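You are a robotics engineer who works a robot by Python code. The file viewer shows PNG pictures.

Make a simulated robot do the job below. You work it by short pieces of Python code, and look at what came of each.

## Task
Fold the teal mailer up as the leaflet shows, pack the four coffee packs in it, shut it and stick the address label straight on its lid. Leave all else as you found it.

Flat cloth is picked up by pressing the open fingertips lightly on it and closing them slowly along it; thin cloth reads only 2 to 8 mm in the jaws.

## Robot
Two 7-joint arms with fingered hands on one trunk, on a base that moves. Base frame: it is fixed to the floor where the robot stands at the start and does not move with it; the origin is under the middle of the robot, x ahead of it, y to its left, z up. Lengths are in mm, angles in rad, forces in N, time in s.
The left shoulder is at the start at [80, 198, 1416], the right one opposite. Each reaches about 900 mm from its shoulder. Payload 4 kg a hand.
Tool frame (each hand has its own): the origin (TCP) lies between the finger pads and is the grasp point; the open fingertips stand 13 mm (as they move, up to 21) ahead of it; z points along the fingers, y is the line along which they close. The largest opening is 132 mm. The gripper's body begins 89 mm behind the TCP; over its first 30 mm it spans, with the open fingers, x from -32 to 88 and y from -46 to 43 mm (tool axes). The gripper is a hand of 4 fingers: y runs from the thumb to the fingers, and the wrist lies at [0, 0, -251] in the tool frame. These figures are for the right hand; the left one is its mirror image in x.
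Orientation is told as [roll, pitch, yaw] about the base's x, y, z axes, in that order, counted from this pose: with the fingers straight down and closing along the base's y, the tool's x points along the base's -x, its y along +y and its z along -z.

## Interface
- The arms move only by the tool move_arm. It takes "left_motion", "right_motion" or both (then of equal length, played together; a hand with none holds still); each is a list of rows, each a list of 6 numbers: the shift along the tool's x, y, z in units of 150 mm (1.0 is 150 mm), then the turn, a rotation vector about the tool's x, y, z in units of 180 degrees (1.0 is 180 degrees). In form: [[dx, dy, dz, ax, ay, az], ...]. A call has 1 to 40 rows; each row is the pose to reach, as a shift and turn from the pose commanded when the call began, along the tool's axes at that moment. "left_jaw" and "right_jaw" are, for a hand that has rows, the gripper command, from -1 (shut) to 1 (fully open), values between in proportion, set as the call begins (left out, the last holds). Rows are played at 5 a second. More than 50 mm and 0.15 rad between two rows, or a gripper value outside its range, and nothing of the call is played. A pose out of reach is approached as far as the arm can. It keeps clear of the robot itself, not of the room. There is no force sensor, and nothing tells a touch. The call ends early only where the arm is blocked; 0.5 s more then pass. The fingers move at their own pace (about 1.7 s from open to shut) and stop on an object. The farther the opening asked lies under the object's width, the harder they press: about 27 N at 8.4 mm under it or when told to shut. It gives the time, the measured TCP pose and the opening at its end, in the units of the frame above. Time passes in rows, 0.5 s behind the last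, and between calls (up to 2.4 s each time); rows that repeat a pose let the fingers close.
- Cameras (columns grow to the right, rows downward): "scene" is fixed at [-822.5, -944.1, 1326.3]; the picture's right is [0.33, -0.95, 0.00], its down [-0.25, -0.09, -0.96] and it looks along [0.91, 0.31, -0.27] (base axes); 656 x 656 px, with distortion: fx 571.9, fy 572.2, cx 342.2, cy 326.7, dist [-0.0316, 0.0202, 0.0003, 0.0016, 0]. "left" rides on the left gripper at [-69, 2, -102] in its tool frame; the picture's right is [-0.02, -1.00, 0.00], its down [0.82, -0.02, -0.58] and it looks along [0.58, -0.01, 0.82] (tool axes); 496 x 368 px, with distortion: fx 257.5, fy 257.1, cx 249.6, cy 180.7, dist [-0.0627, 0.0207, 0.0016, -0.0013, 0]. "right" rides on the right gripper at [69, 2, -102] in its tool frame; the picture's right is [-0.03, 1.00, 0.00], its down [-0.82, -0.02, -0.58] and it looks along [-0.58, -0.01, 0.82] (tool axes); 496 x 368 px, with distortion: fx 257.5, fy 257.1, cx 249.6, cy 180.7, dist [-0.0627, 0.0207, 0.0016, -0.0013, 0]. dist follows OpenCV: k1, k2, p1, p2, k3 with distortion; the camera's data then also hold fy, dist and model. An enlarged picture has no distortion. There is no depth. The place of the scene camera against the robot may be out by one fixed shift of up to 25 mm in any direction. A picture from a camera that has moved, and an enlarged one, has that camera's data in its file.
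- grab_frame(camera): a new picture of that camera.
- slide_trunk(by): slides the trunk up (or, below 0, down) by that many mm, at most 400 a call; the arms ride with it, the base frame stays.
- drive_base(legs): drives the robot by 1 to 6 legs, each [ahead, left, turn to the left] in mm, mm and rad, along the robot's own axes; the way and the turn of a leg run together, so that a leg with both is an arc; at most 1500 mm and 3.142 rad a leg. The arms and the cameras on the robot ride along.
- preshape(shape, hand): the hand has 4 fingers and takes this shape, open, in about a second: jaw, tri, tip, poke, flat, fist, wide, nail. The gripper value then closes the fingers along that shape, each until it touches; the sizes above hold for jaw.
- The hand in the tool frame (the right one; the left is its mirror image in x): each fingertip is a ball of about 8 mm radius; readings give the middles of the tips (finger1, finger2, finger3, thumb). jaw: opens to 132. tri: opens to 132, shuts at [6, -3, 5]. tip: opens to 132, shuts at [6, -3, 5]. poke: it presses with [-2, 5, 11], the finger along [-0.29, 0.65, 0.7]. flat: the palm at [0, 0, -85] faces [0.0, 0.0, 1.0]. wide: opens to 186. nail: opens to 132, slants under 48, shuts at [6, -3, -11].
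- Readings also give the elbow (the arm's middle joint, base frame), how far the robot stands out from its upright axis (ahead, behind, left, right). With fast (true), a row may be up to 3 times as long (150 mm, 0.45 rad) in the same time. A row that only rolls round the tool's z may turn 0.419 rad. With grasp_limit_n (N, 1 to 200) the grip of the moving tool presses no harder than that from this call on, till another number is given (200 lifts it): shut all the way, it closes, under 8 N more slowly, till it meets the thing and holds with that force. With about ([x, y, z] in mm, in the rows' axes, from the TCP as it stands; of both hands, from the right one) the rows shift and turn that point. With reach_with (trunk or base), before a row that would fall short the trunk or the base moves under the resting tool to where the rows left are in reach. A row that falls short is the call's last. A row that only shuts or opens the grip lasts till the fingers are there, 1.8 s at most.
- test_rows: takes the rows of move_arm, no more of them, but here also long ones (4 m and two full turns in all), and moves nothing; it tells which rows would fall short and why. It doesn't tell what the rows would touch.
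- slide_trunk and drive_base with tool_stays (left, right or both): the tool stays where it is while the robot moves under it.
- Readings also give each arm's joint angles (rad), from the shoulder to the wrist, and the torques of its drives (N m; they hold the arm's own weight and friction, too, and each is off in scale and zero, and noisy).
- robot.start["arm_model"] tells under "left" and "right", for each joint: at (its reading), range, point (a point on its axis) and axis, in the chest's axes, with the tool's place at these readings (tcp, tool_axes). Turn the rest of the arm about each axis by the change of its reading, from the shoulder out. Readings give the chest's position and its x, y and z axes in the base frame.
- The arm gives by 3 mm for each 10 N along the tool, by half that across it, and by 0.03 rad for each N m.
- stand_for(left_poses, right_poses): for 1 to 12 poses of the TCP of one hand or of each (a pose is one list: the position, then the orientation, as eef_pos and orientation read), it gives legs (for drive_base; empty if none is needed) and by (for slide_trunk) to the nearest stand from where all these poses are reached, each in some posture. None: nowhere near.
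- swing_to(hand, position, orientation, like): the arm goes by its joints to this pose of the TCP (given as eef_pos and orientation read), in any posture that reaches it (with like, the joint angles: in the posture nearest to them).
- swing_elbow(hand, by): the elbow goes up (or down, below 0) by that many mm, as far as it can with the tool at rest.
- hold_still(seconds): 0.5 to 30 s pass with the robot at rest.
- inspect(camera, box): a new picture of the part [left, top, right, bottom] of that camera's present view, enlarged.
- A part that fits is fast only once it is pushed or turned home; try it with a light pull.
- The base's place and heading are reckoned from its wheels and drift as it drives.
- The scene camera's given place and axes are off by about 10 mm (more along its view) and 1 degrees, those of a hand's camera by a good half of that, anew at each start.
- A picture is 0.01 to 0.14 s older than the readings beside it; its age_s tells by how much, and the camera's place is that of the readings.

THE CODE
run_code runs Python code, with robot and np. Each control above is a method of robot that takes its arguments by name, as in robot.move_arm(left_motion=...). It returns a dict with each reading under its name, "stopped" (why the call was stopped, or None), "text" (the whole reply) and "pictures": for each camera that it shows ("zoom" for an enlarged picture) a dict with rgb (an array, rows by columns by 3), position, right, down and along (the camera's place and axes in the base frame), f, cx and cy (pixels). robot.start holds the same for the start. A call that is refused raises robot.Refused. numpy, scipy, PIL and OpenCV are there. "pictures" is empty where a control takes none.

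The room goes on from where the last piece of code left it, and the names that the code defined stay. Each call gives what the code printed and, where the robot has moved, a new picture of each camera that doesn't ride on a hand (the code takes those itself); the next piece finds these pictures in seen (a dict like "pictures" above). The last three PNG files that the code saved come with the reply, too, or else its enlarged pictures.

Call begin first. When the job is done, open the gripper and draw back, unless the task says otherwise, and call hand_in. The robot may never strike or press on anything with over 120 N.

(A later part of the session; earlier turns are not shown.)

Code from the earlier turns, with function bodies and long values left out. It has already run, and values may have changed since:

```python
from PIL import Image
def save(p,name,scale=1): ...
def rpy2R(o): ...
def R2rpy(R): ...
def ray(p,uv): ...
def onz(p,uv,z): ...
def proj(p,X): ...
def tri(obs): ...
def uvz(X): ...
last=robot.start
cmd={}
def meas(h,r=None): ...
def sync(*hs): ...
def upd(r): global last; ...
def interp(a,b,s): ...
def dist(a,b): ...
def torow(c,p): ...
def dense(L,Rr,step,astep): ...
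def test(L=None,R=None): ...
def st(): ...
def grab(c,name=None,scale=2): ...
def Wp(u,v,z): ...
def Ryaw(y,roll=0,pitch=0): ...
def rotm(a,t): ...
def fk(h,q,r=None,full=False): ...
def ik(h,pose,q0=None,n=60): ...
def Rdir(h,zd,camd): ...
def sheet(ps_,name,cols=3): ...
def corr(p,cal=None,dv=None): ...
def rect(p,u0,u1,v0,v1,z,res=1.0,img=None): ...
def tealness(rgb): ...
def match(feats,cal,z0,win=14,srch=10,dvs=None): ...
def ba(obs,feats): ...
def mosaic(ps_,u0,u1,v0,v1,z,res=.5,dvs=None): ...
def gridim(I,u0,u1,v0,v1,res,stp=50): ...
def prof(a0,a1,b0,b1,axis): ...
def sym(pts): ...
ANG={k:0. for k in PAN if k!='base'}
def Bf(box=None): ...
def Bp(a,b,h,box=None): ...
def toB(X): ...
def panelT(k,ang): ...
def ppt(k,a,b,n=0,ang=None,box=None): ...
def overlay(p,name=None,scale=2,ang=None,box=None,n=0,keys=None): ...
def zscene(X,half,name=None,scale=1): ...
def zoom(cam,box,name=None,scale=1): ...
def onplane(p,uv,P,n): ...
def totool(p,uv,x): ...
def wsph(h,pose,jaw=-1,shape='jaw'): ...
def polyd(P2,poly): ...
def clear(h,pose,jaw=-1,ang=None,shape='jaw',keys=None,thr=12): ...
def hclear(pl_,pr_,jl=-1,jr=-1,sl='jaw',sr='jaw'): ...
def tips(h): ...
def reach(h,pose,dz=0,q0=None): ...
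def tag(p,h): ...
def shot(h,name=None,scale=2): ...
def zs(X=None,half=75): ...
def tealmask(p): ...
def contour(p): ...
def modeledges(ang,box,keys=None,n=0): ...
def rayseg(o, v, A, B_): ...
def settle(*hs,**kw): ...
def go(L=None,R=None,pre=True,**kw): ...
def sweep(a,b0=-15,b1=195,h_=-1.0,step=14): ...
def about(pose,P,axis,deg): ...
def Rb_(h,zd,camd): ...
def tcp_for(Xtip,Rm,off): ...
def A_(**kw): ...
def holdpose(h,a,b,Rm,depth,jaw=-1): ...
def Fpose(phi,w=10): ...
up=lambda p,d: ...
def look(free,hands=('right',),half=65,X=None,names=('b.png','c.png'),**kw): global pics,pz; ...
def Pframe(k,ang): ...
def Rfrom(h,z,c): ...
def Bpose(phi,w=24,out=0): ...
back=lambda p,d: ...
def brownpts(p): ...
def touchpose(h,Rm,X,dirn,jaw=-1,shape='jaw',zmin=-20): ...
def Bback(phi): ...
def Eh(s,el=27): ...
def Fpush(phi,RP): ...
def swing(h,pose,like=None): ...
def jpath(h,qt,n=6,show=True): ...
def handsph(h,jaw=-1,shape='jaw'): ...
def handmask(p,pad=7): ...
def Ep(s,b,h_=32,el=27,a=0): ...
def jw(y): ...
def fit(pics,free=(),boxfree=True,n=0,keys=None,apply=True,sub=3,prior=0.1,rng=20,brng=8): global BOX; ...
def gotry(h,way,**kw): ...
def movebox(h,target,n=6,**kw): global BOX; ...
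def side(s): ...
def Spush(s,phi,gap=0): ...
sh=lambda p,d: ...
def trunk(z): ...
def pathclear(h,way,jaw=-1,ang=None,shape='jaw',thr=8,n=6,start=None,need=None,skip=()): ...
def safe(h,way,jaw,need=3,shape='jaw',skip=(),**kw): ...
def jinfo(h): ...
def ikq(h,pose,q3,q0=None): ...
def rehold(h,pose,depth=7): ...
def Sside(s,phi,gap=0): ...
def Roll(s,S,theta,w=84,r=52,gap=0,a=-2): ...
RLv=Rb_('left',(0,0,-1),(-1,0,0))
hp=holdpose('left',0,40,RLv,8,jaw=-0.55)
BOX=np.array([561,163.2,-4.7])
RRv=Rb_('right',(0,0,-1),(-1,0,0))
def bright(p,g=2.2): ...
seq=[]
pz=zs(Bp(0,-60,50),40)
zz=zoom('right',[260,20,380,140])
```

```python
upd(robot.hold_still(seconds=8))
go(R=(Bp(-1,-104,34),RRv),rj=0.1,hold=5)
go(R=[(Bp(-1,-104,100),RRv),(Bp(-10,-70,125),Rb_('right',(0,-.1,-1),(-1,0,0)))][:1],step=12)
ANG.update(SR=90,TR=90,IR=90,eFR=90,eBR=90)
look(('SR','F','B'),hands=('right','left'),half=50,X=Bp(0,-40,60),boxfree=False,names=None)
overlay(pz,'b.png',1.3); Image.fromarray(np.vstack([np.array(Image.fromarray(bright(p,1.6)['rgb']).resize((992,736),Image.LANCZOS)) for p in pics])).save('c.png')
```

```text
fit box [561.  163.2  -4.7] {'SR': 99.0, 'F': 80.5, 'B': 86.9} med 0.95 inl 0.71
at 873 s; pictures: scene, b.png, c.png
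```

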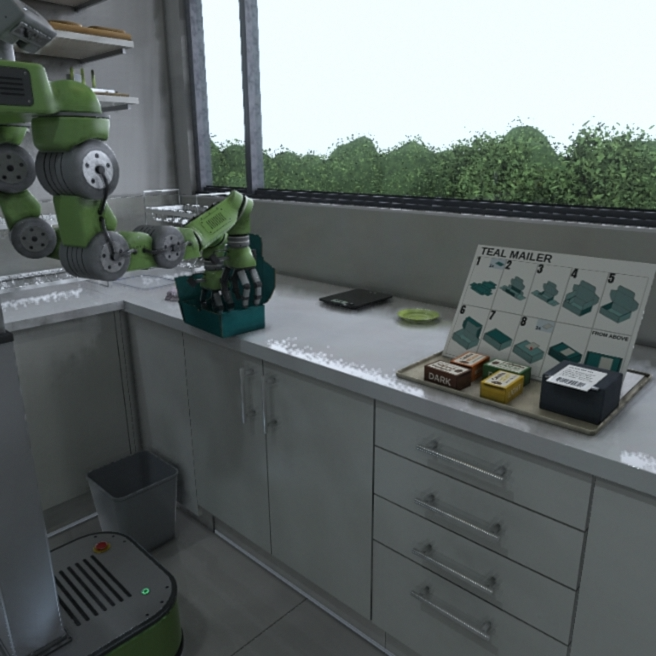

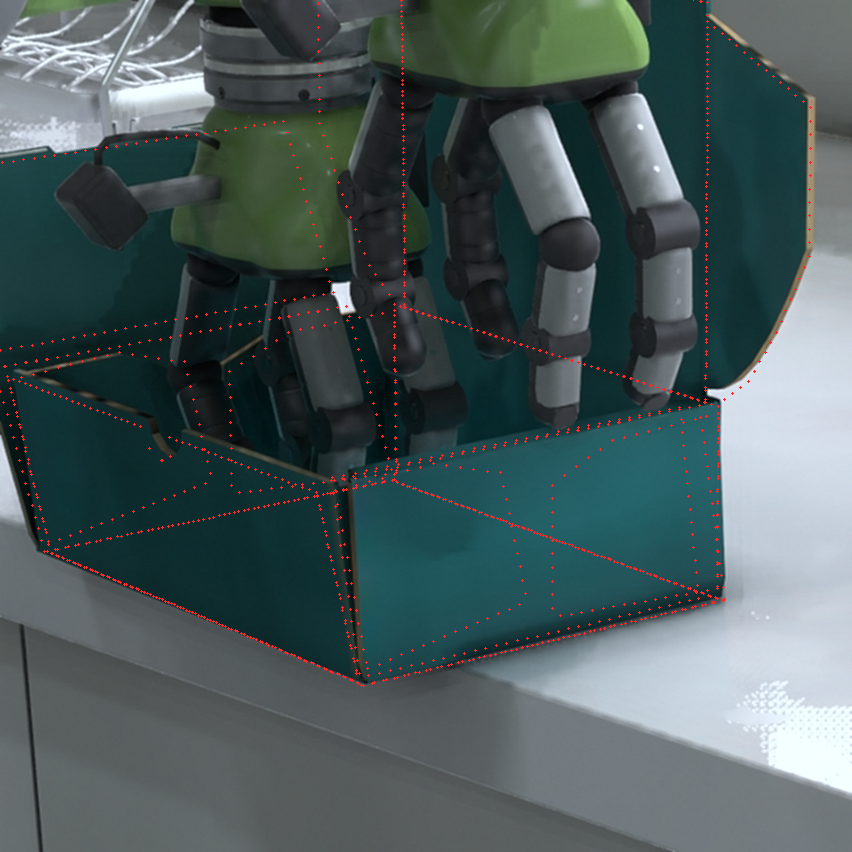

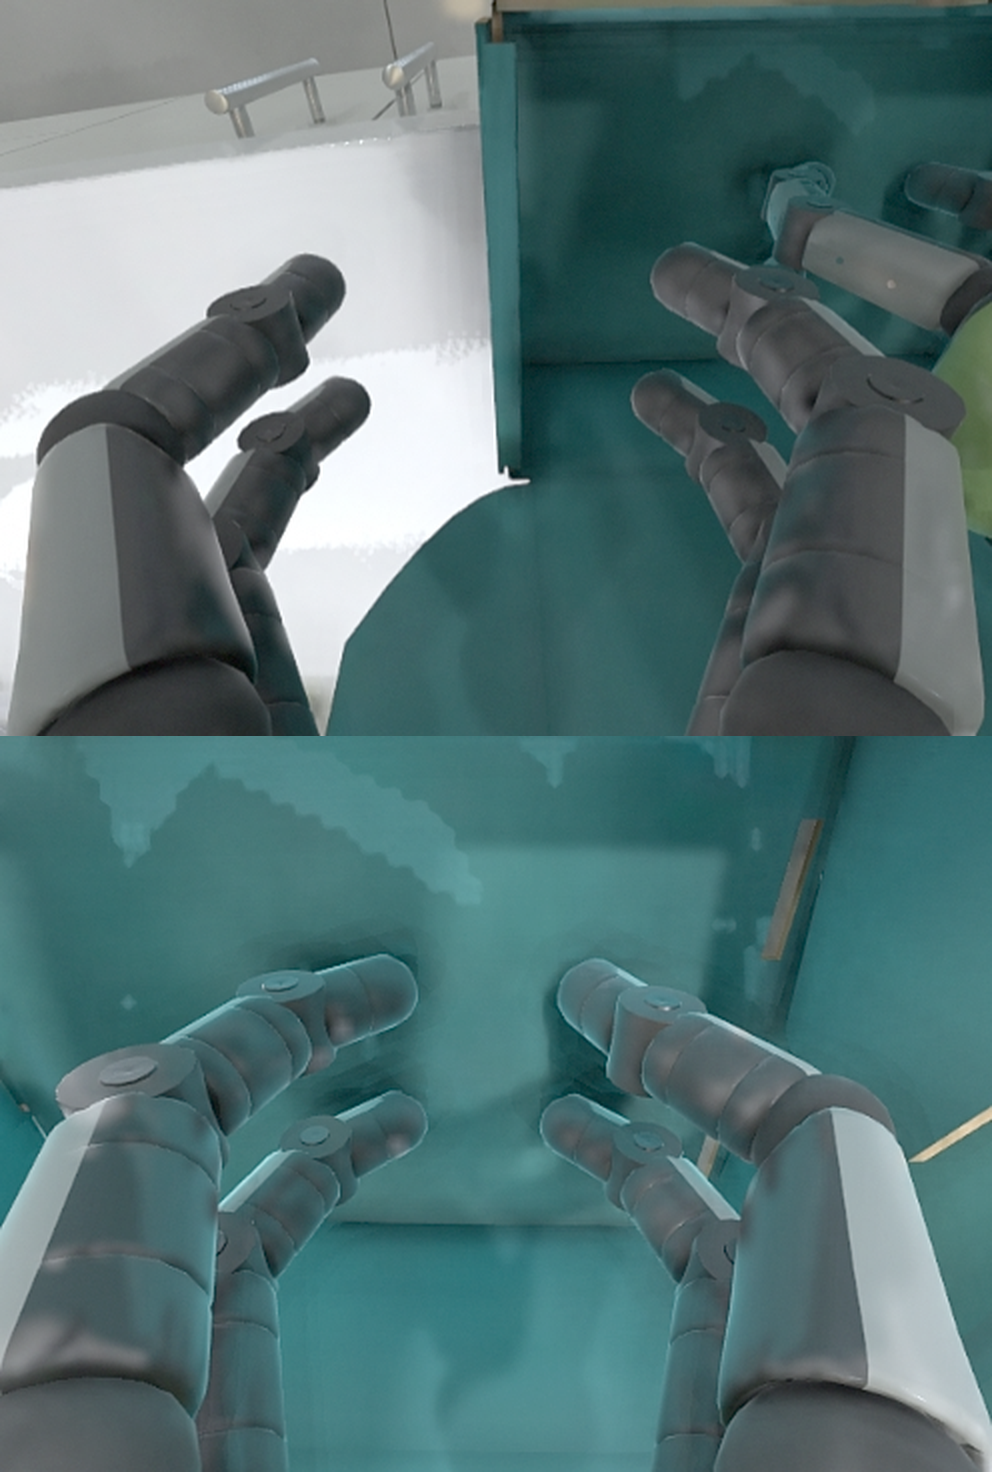

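```python
ANG.update(SR=90,TR=90,IR=90,F=84.5,B=86,eFR=90,eBR=90)
print(BOX,ANG)
st()
import inspect as _i
```

```text
[561.  163.2  -4.7] {'F': 84.5, 'B': 86, 'lid': 0, 'tuck': 0.0, 'eFL': np.float64(90.03541236306002), 'eBL': np.float64(86.58410715136367), 'dL': 0.0, 'SL': np.float64(66.69946239269125), 'TL': 0.0, 'IL': np.float64(2.2155553662179273), 'eFR': 90, 'eBR': 90, 'dR': 0.0, 'SR': 90, 'TR': 90, 'IR': 90}
left uvz [567.  201.9 867.1] err [ 2.9 -0.8  9.4] aerr 0.005 grip 30.8 q [-0.24, 0.17, 0.85, 0.76, 0.79, -2.22, -0.61]
right uvz [552.4  60.4 952.2] err [0.9 0.8 1. ] aerr 0.002 grip 72.8 q [-0.28, 0.1, 1.22, 0.57, 0.92, -2.42, -0.3]
t 873.2 base [49.9, 120.2, -0.411] chest [52.4, 119.9, 1314.5]
at 873 s; pictures: none, as the robot has not moved
```

```python
pz=zs(Bp(0,0,80),110); overlay(pz,'a.png',1.3)
pr=shot('right','b.png')
p=robot.grab_frame(camera='scene')['pictures']['scene']; Image.fromarray(p['rgb']).save('c.png')
print(RLv,RRv, hp)
```

```text
[[ 0.9 -0.5  0. ]
 [-0.5 -0.9  0. ]
 [-0.  -0.  -1. ]] [[-0.9  0.5  0. ]
 [ 0.5  0.9  0. ]
 [ 0.   0.  -1. ]] (array([598.7, -29.6, 857.7]), array([[ 0.9, -0.5,  0. ],
       [-0.5, -0.9,  0. ],
       [-0. , -0. , -1. ]]))
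at 873 s; pictures: a.png, b.png, c.png
```

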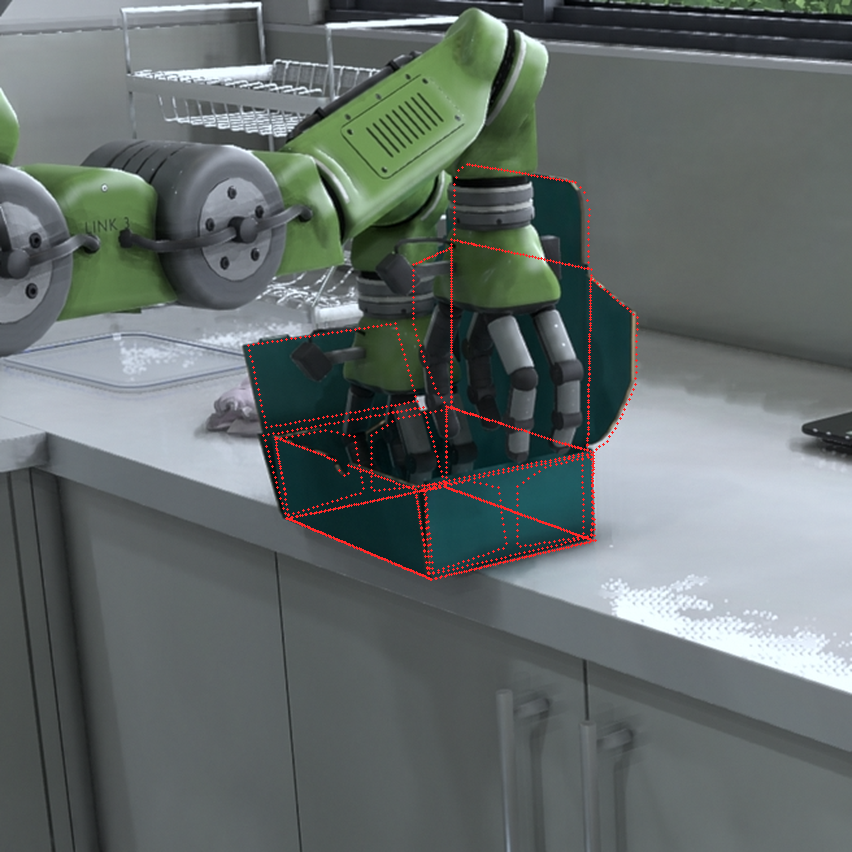

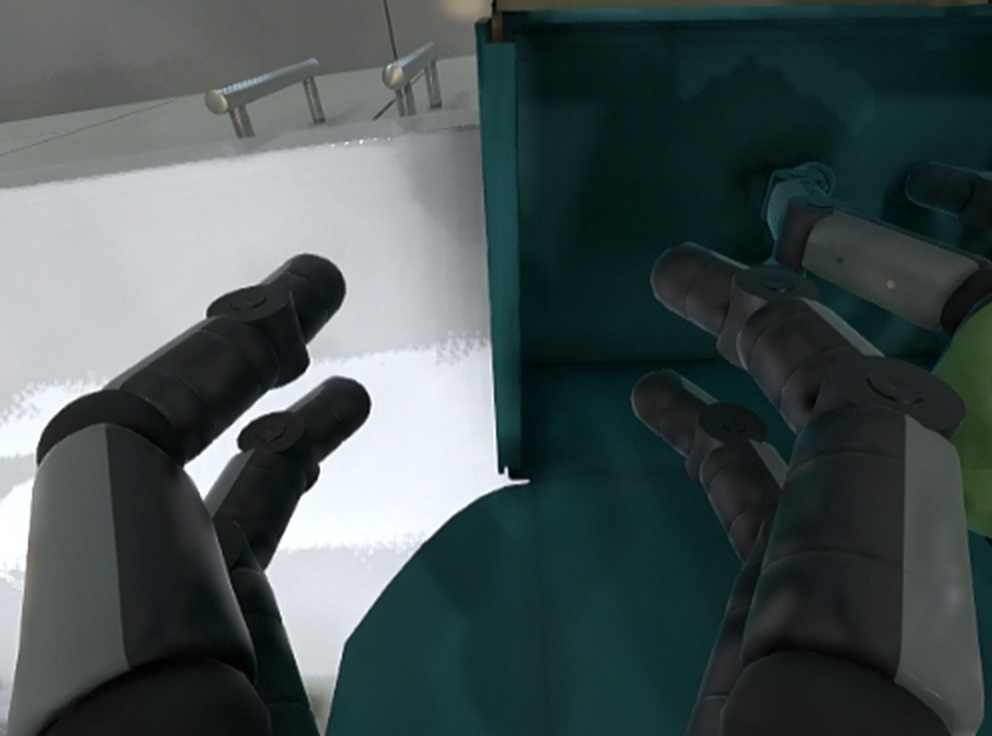

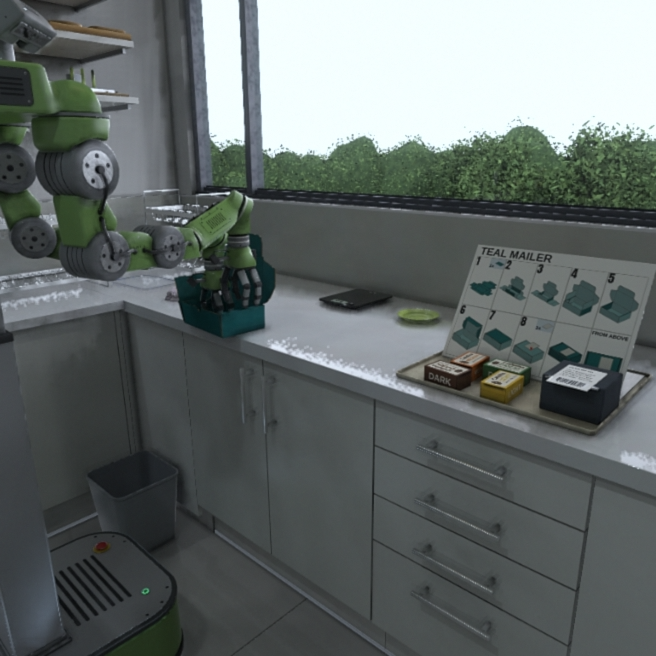

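```python
RLv=Rb_('left',(0,0,-1),(-1,0,0)); RRv=Rb_('right',(0,0,-1),(-1,0,0))
sync('left'); gotry('left',up(cmd['left'],20),step=8); sync('left')
safe('left',[(Bp(-2,40,100),RLv),(Bp(-8,60,180),RLv),(Bp(-10,240,180),RLv),(Bp(-10,240,135),RLv)],-0.55)
st()
hp=holdpose('right',0,-40,RRv,8,jaw=-0.55)
safe('right',[(Bp(-1,-104,110),RRv)],0.1)
safe('right',[(Bp(-1,-40,110),RRv)],-0.55,hold=3)
settle('right')
look(('SL','IL','F','B'),hands=('right','left'),half=80)
```

```text
left uvz [571.6 402.3 986.4] err [ 0.9 -0.9  0.2] aerr 0.001 grip 29.6 q [0.17, 0.12, 1.27, 0.54, 0.97, -2.48, -0.84]
right uvz [553.1  61.6 950.4] err [ 1.6  2.  -0.8] aerr 0.002 grip 72.8 q [-0.28, 0.1, 1.14, 0.65, 0.92, -2.42, -0.3]
t 879.3 base [49.9, 120.2, -0.411] chest [55.5, 119.9, 1329.9]
fit box [565.4 169.3  -3.4] {'SL': 67.4, 'IL': 1.5, 'F': 85.7, 'B': 87.3} med 0.96 inl 0.77
at 883 s; pictures: scene, b.png, c.png
```

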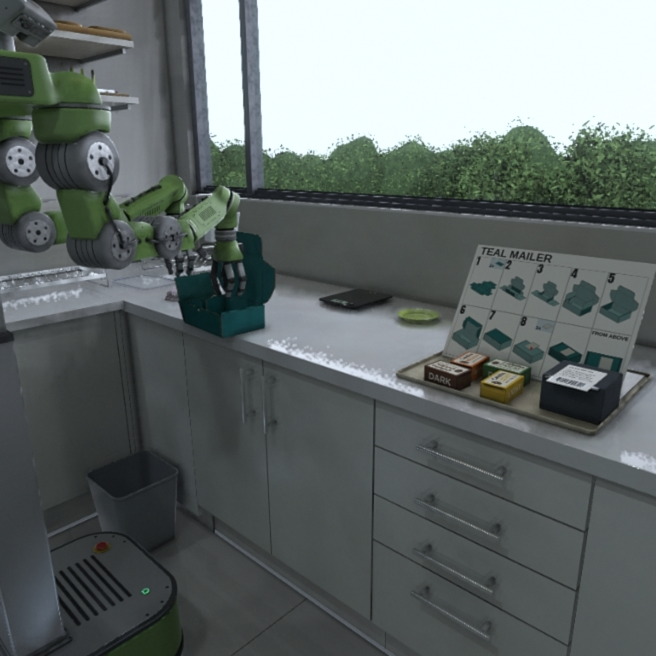

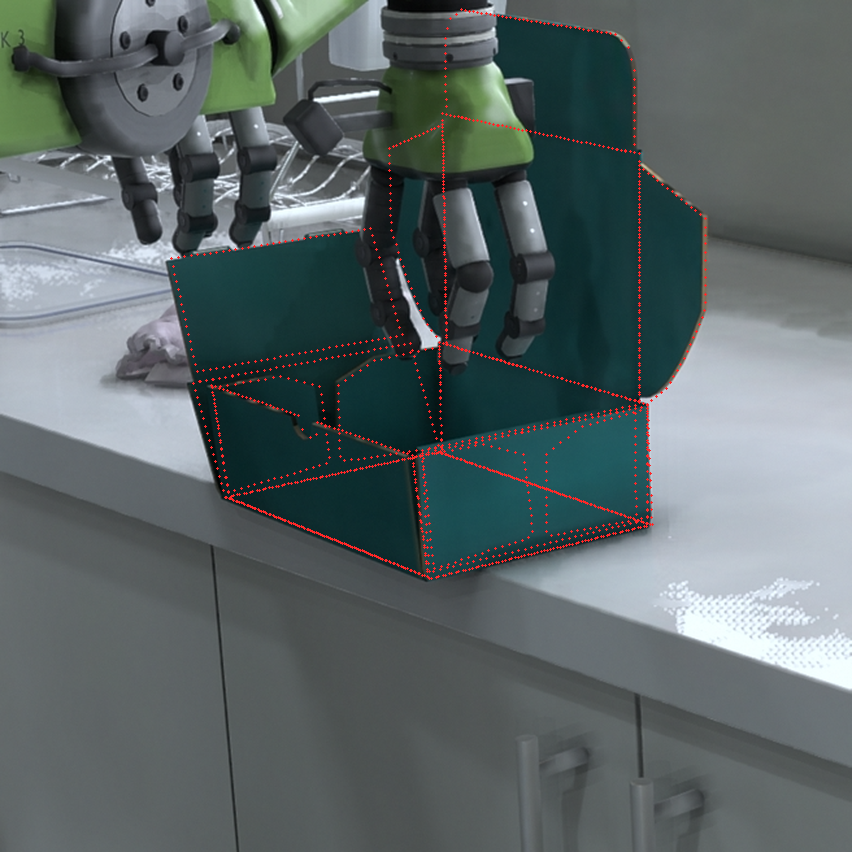

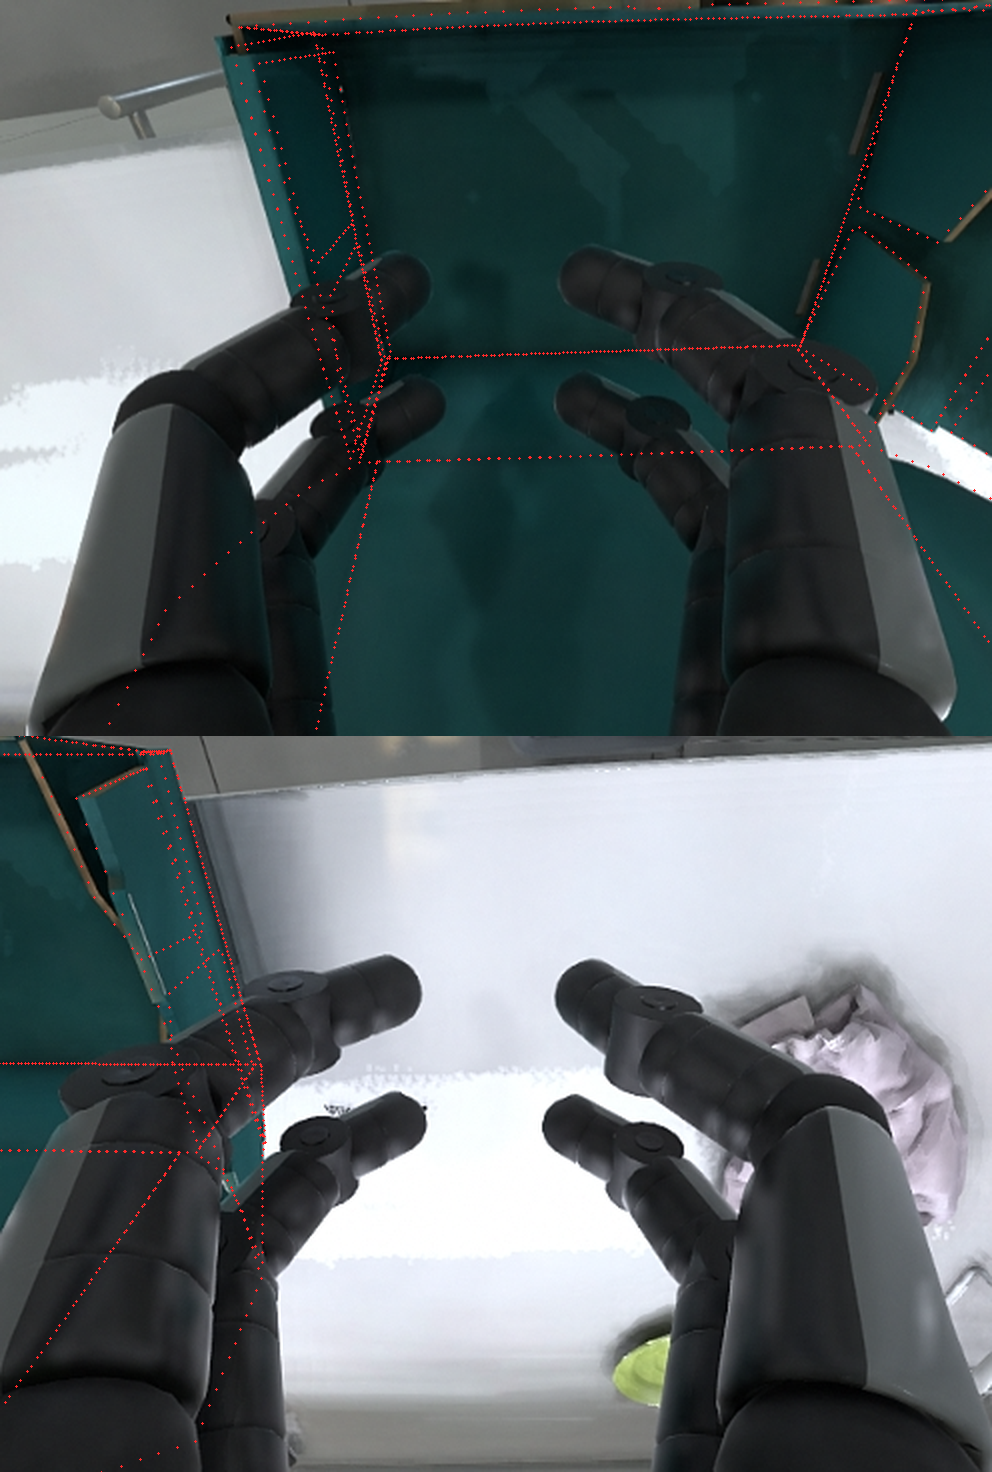

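```python
fit([pz]+pics,free=('SL','IL','TL','F','B','SR','eFL','eBL'),rng=8,brng=6)
def ovb(p,scale=2,g=0.55):
    q=dict(p); q['rgb']=(255*(np.asarray(p['rgb'])/255.)**g).astype(np.uint8); return overlay(q,None,scale)
Image.fromarray(ovb(pics[0],2.4)).save('a.png'); Image.fromarray(ovb(pics[1],2.4)).save('b.png')
```

```text
fit box [565.4 167.8  -3.5] {'SL': 66.7, 'IL': 2.5, 'TL': -0.3, 'F': 85.6, 'B': 87.7, 'SR': 88.7, 'eFL': 86.6, 'eBL': 83.1} med 0.76 inl 0.80
at 883 s; pictures: a.png, b.png
```

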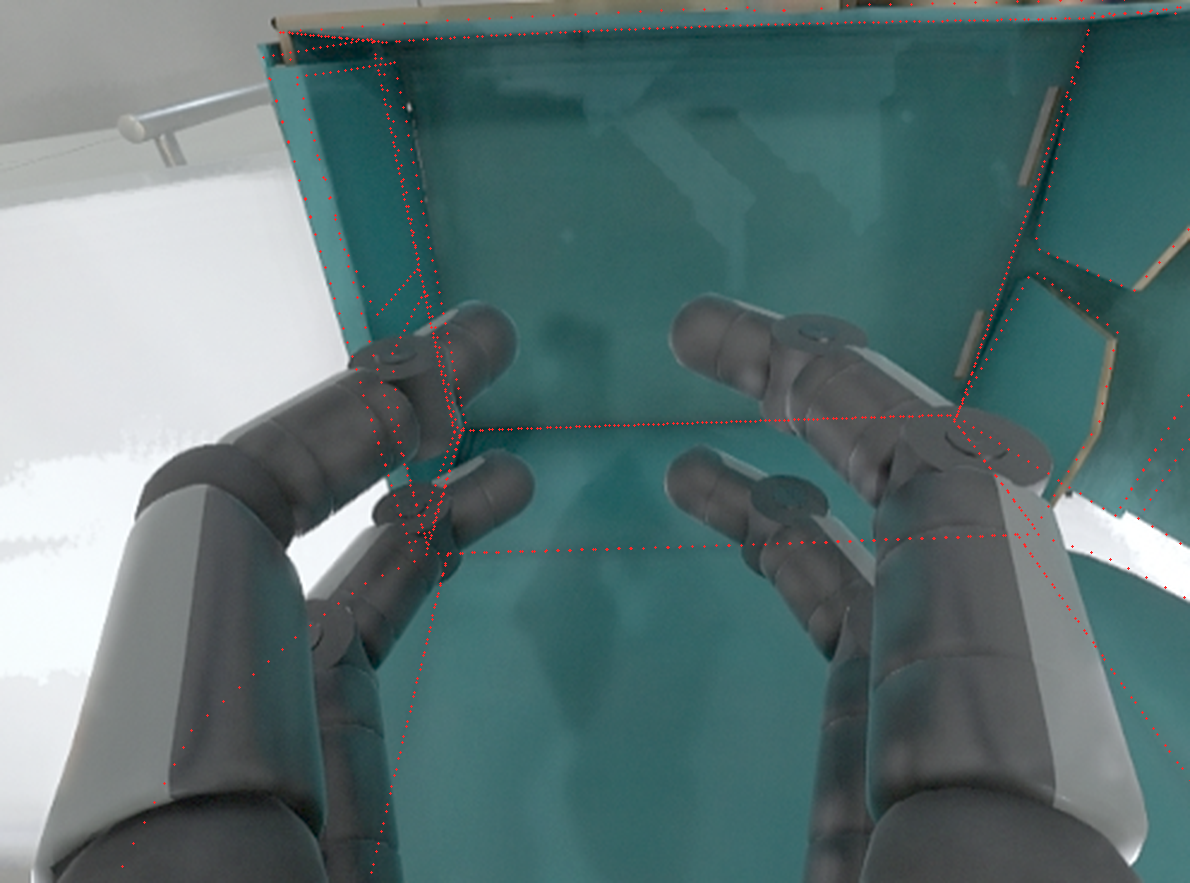

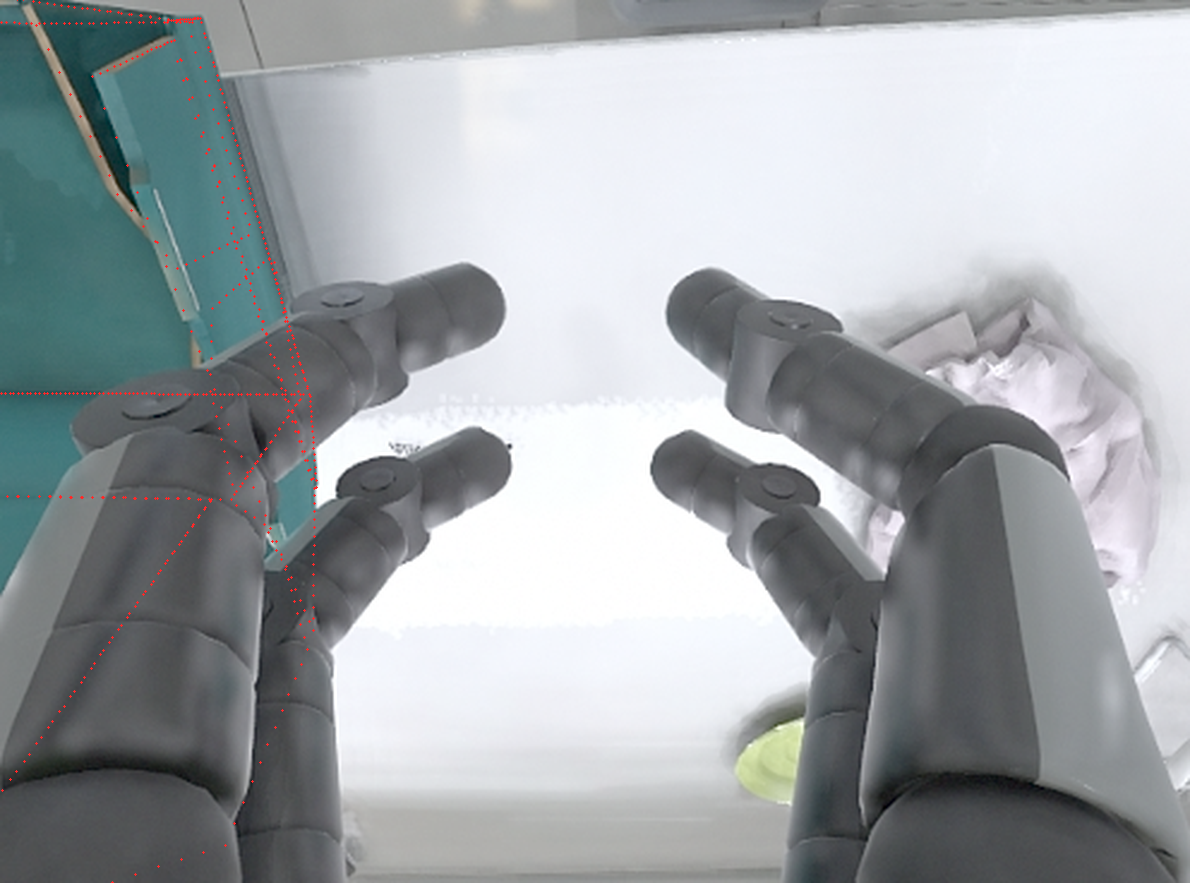

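```python
RLv=Rb_('left',(0,0,-1),(-1,0,0)); RRv=Rb_('right',(0,0,-1),(-1,0,0))
hp=holdpose('right',0,-40,RRv,8,jaw=-0.55)
safe('right',[up(hp,22)],-0.55); settle('right'); gotry('right',hp,step=5,hold=1)
print('hold err',uvz(meas('right')[0]-cmd['right'][0]))
jR=84/66-1; s=1
safe('left',[(Bp(-10,245,135),RLv)],jR,hold=2)
safe('left',[Roll(s,62,0,gap=8)],jR); settle('left')
st()
for S,t in [(66,0),(90,0),(90,30),(90,60),(90,100)]:
    print(S,t,np.round(toB(Roll(s,S,t)[0]),1),hclear(Roll(s,S,t),hp,jR,-0.55))
print(hclear((Bp(-1,106,42),RLv),hp,jR,-0.55))
pl=shot('left'); Image.fromarray(ovb(pl,2)).save('b.png'); overlay(zs(Bp(0,0,50),80),'a.png',1.3)
```

```text
hold err [ 1.3 -0.   9.3]
  seg 0 {'IL': 7.8}
left uvz [575.9 399.8 960.5] err [-1.7 -0.   0.8] aerr 0.004 grip 83.0 q [0.16, 0.13, 1.18, 0.56, 0.9, -2.39, -0.87]
right uvz [564.9 127.7 867.3] err [ 1.9 -0.2  9.6] aerr 0.008 grip 29.5 q [-0.4, 0.29, 0.8, 0.59, 0.7, -2.06, -0.44]
t 889.4 base [49.9, 120.2, -0.413] chest [53.7, 119.1, 1330.0]
66 0 [ -2.  217.6 116.7] 149.6
90 0 [ -2.  167.  131.5] 102.3
90 30 [ -2.  138.2 129.1] 73.8
90 60 [ -2.  114.2 112.9] 46.7
90 100 [ -2.  100.   77.7] 31.3
31.3
at 889 s; pictures: scene, b.png, a.png
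```

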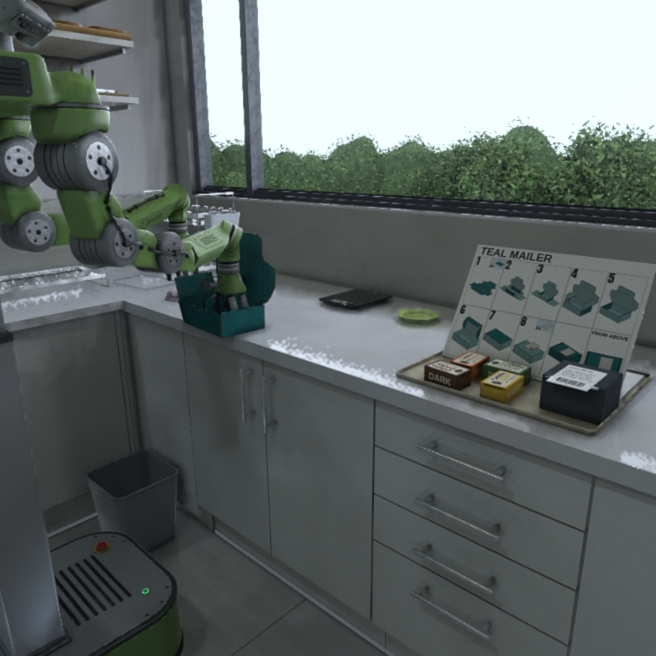

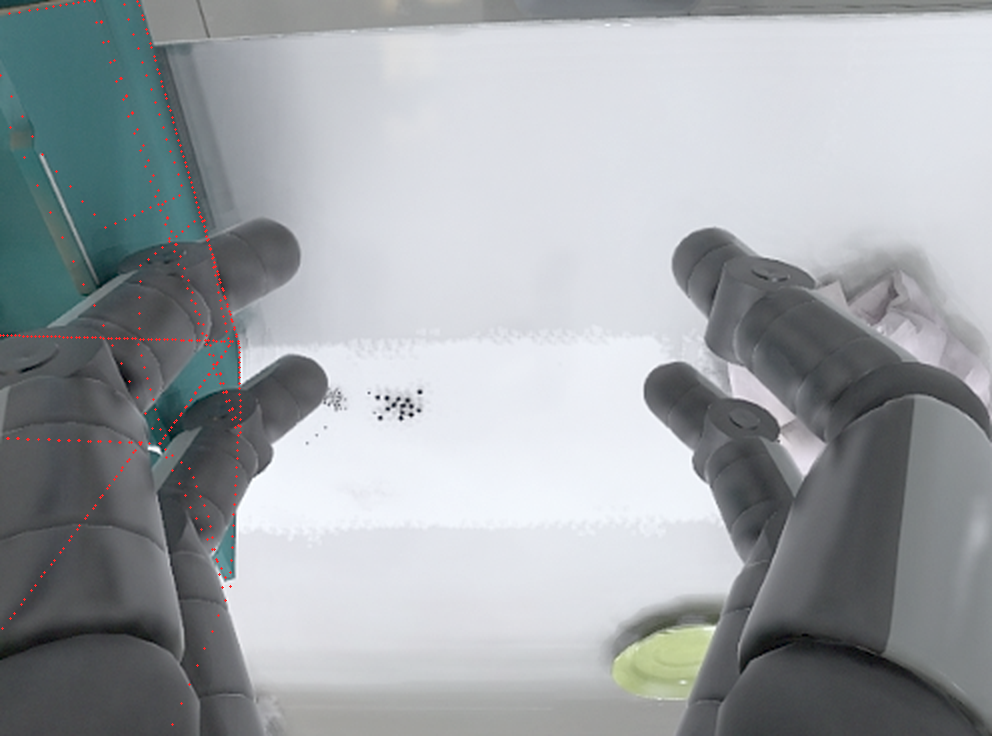

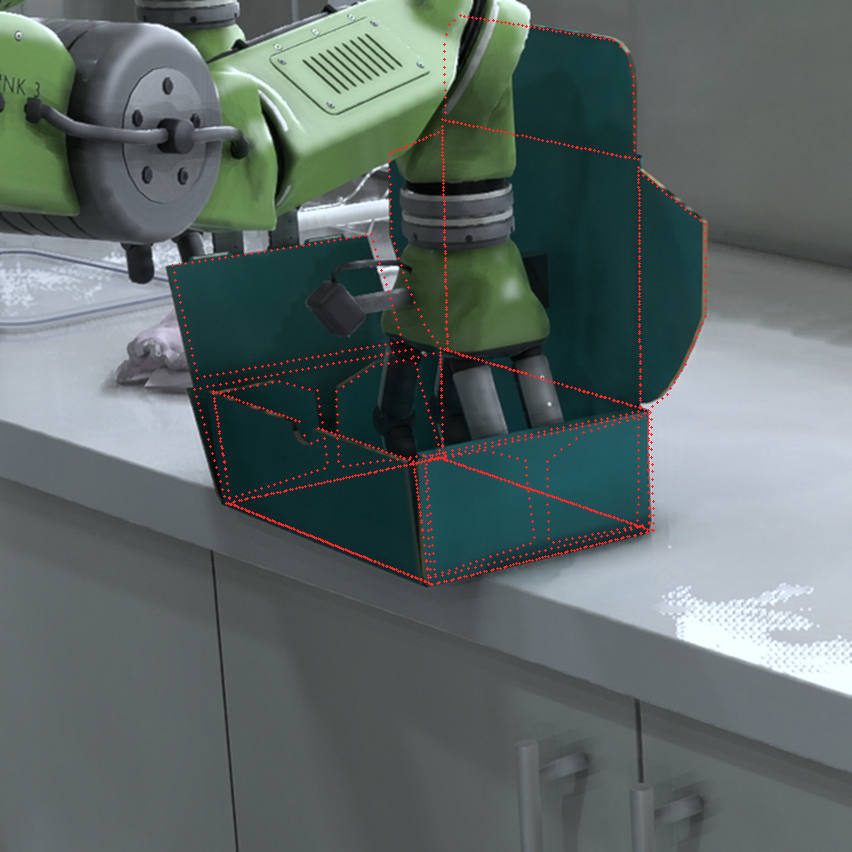

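```python
way=[Roll(s,S,0) for S in (66,72,78,84,88)]+[Roll(s,90,t) for t in list(np.arange(8,100,8))+[100]]
gotry('left',way,step=7)
st()
ANG.update(SL=90,TL=50,IL=50,eFL=90,eBL=90)
pl=shot('left'); pr=shot('right'); Image.fromarray(np.vstack([ovb(pl,2),ovb(pr,2)])).save('b.png'); overlay(zs(Bp(0,0,50),80),'a.png',1.3)
```

```text
left uvz [569.6 266.5 930. ] err [ 0.1 -1.3  1.1] aerr 0.008 grip 85.0 q [-0.11, 0.07, 1.2, 0.54, 0.82, -2.27, -0.68]
right uvz [565.1 128.5 867.5] err [2.1 0.6 9.8] aerr 0.010 grip 30.1 q [-0.4, 0.29, 0.8, 0.59, 0.7, -2.05, -0.43]
t 897.1 base [49.9, 120.2, -0.413] chest [53.7, 119.0, 1330.0]
at 897 s; pictures: scene, b.png, a.png
```

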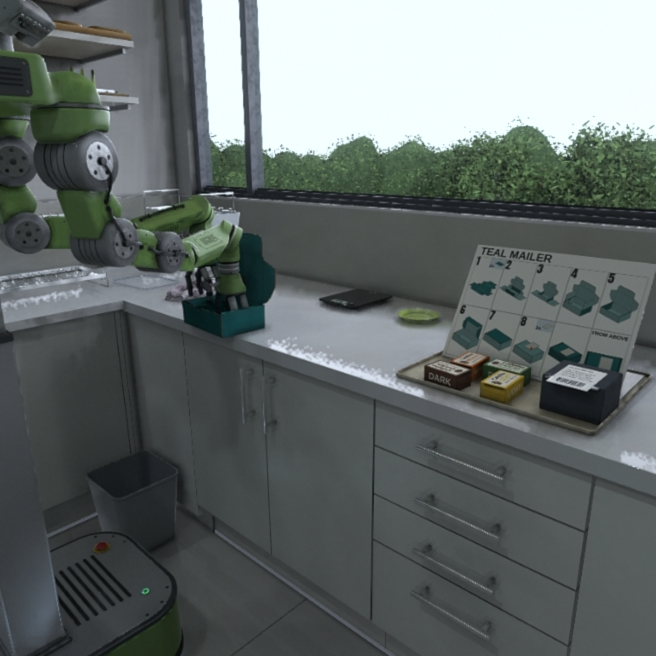

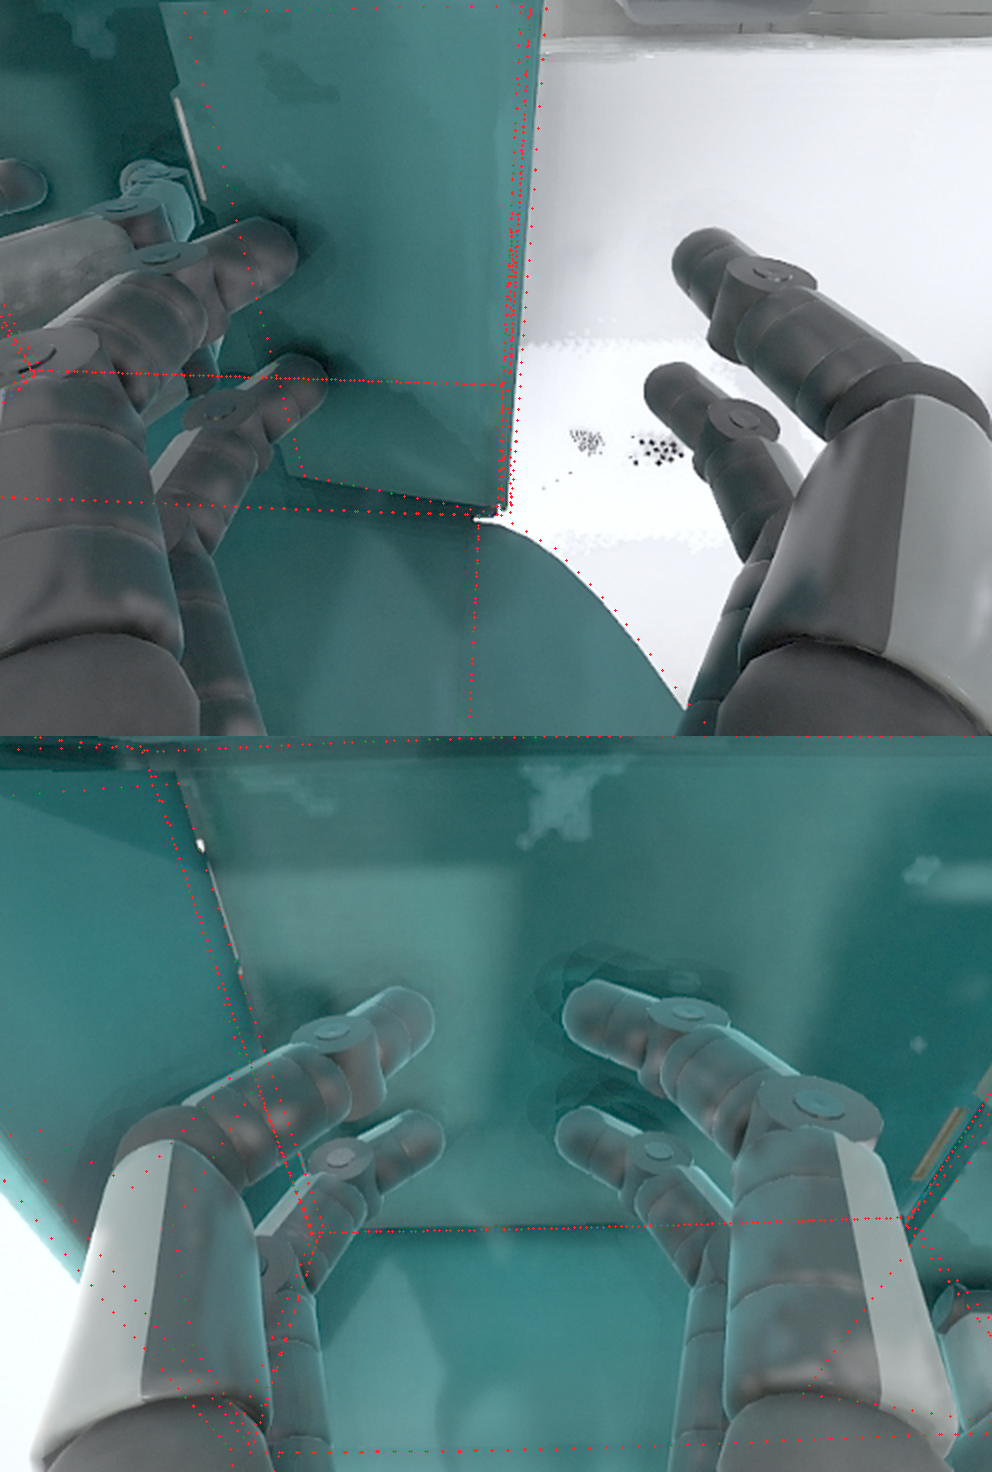

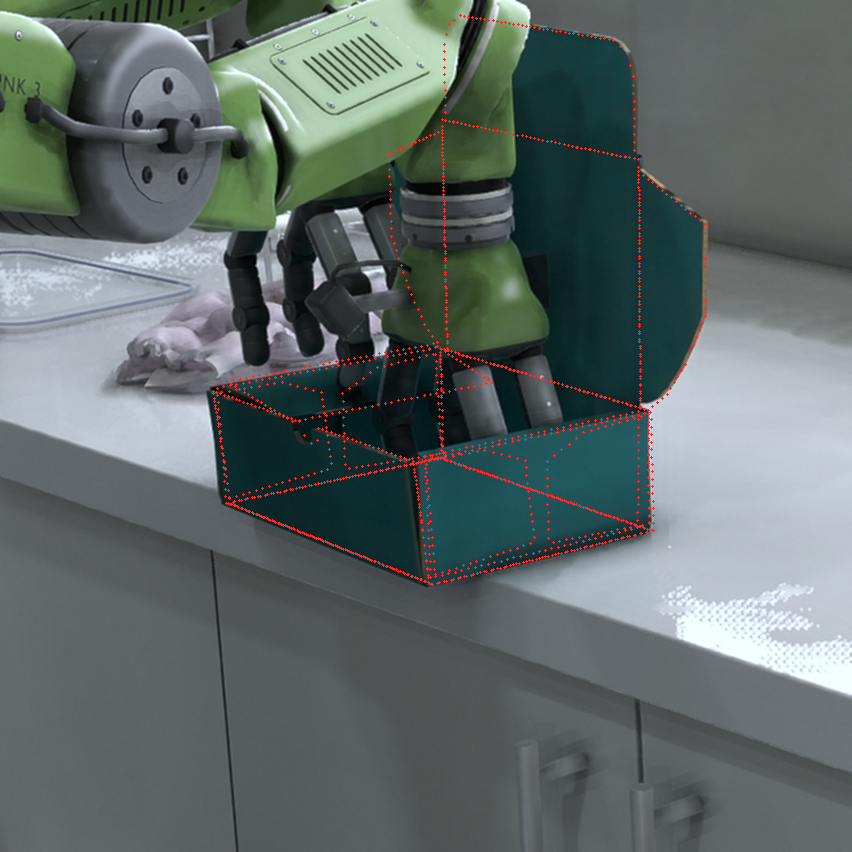

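```python
gotry('left',[(Bp(-1,102,66),RLv),(Bp(-1,104,55),RLv),(Bp(-1,106,42),RLv)],step=5)
st()
gotry('left',[(Bp(-1,106,36),RLv)],step=1.5,lj=-0.3,hold=3,grasp_limit_n=25)
st(); print(np.round(toB(np.array(tips('left'))),1))
pl=shot('left'); pr=shot('right'); Image.fromarray(np.vstack([ovb(pl,2),ovb(pr,2)])).save('b.png'); save(bright(zs(Bp(0,0,50),80),1.5),'a.png',1.3)
```

```text
left uvz [570.5 271.5 894.6] err [-0.4 -2.2  1.4] aerr 0.006 grip 84.1 q [-0.1, 0.08, 1.1, 0.57, 0.76, -2.16, -0.76]
right uvz [564.9 127.2 868.1] err [ 2.  -0.7 10.4] aerr 0.008 grip 31.1 q [-0.4, 0.29, 0.79, 0.59, 0.69, -2.05, -0.43]
t 899.3 base [49.9, 120.2, -0.413] chest [53.0, 118.8, 1329.2]
left uvz [570.1 270.1 886.7] err [-0.8 -3.6 -0.5] aerr 0.006 grip 43.0 q [-0.1, 0.08, 1.08, 0.57, 0.74, -2.14, -0.77]
right uvz [565.  128.  867.2] err [2.1 0.1 9.5] aerr 0.006 grip 29.5 q [-0.4, 0.3, 0.79, 0.59, 0.7, -2.05, -0.44]
t 901.2 base [49.9, 120.2, -0.413] chest [53.3, 118.3, 1329.2]
[[-19.2  67.8  30.4]
 [ 15.9  66.7  30.1]
 [ 16.6 125.5  30.3]
 [-19.4 128.1  30.9]]
at 902 s; pictures: scene, b.png, a.png
```

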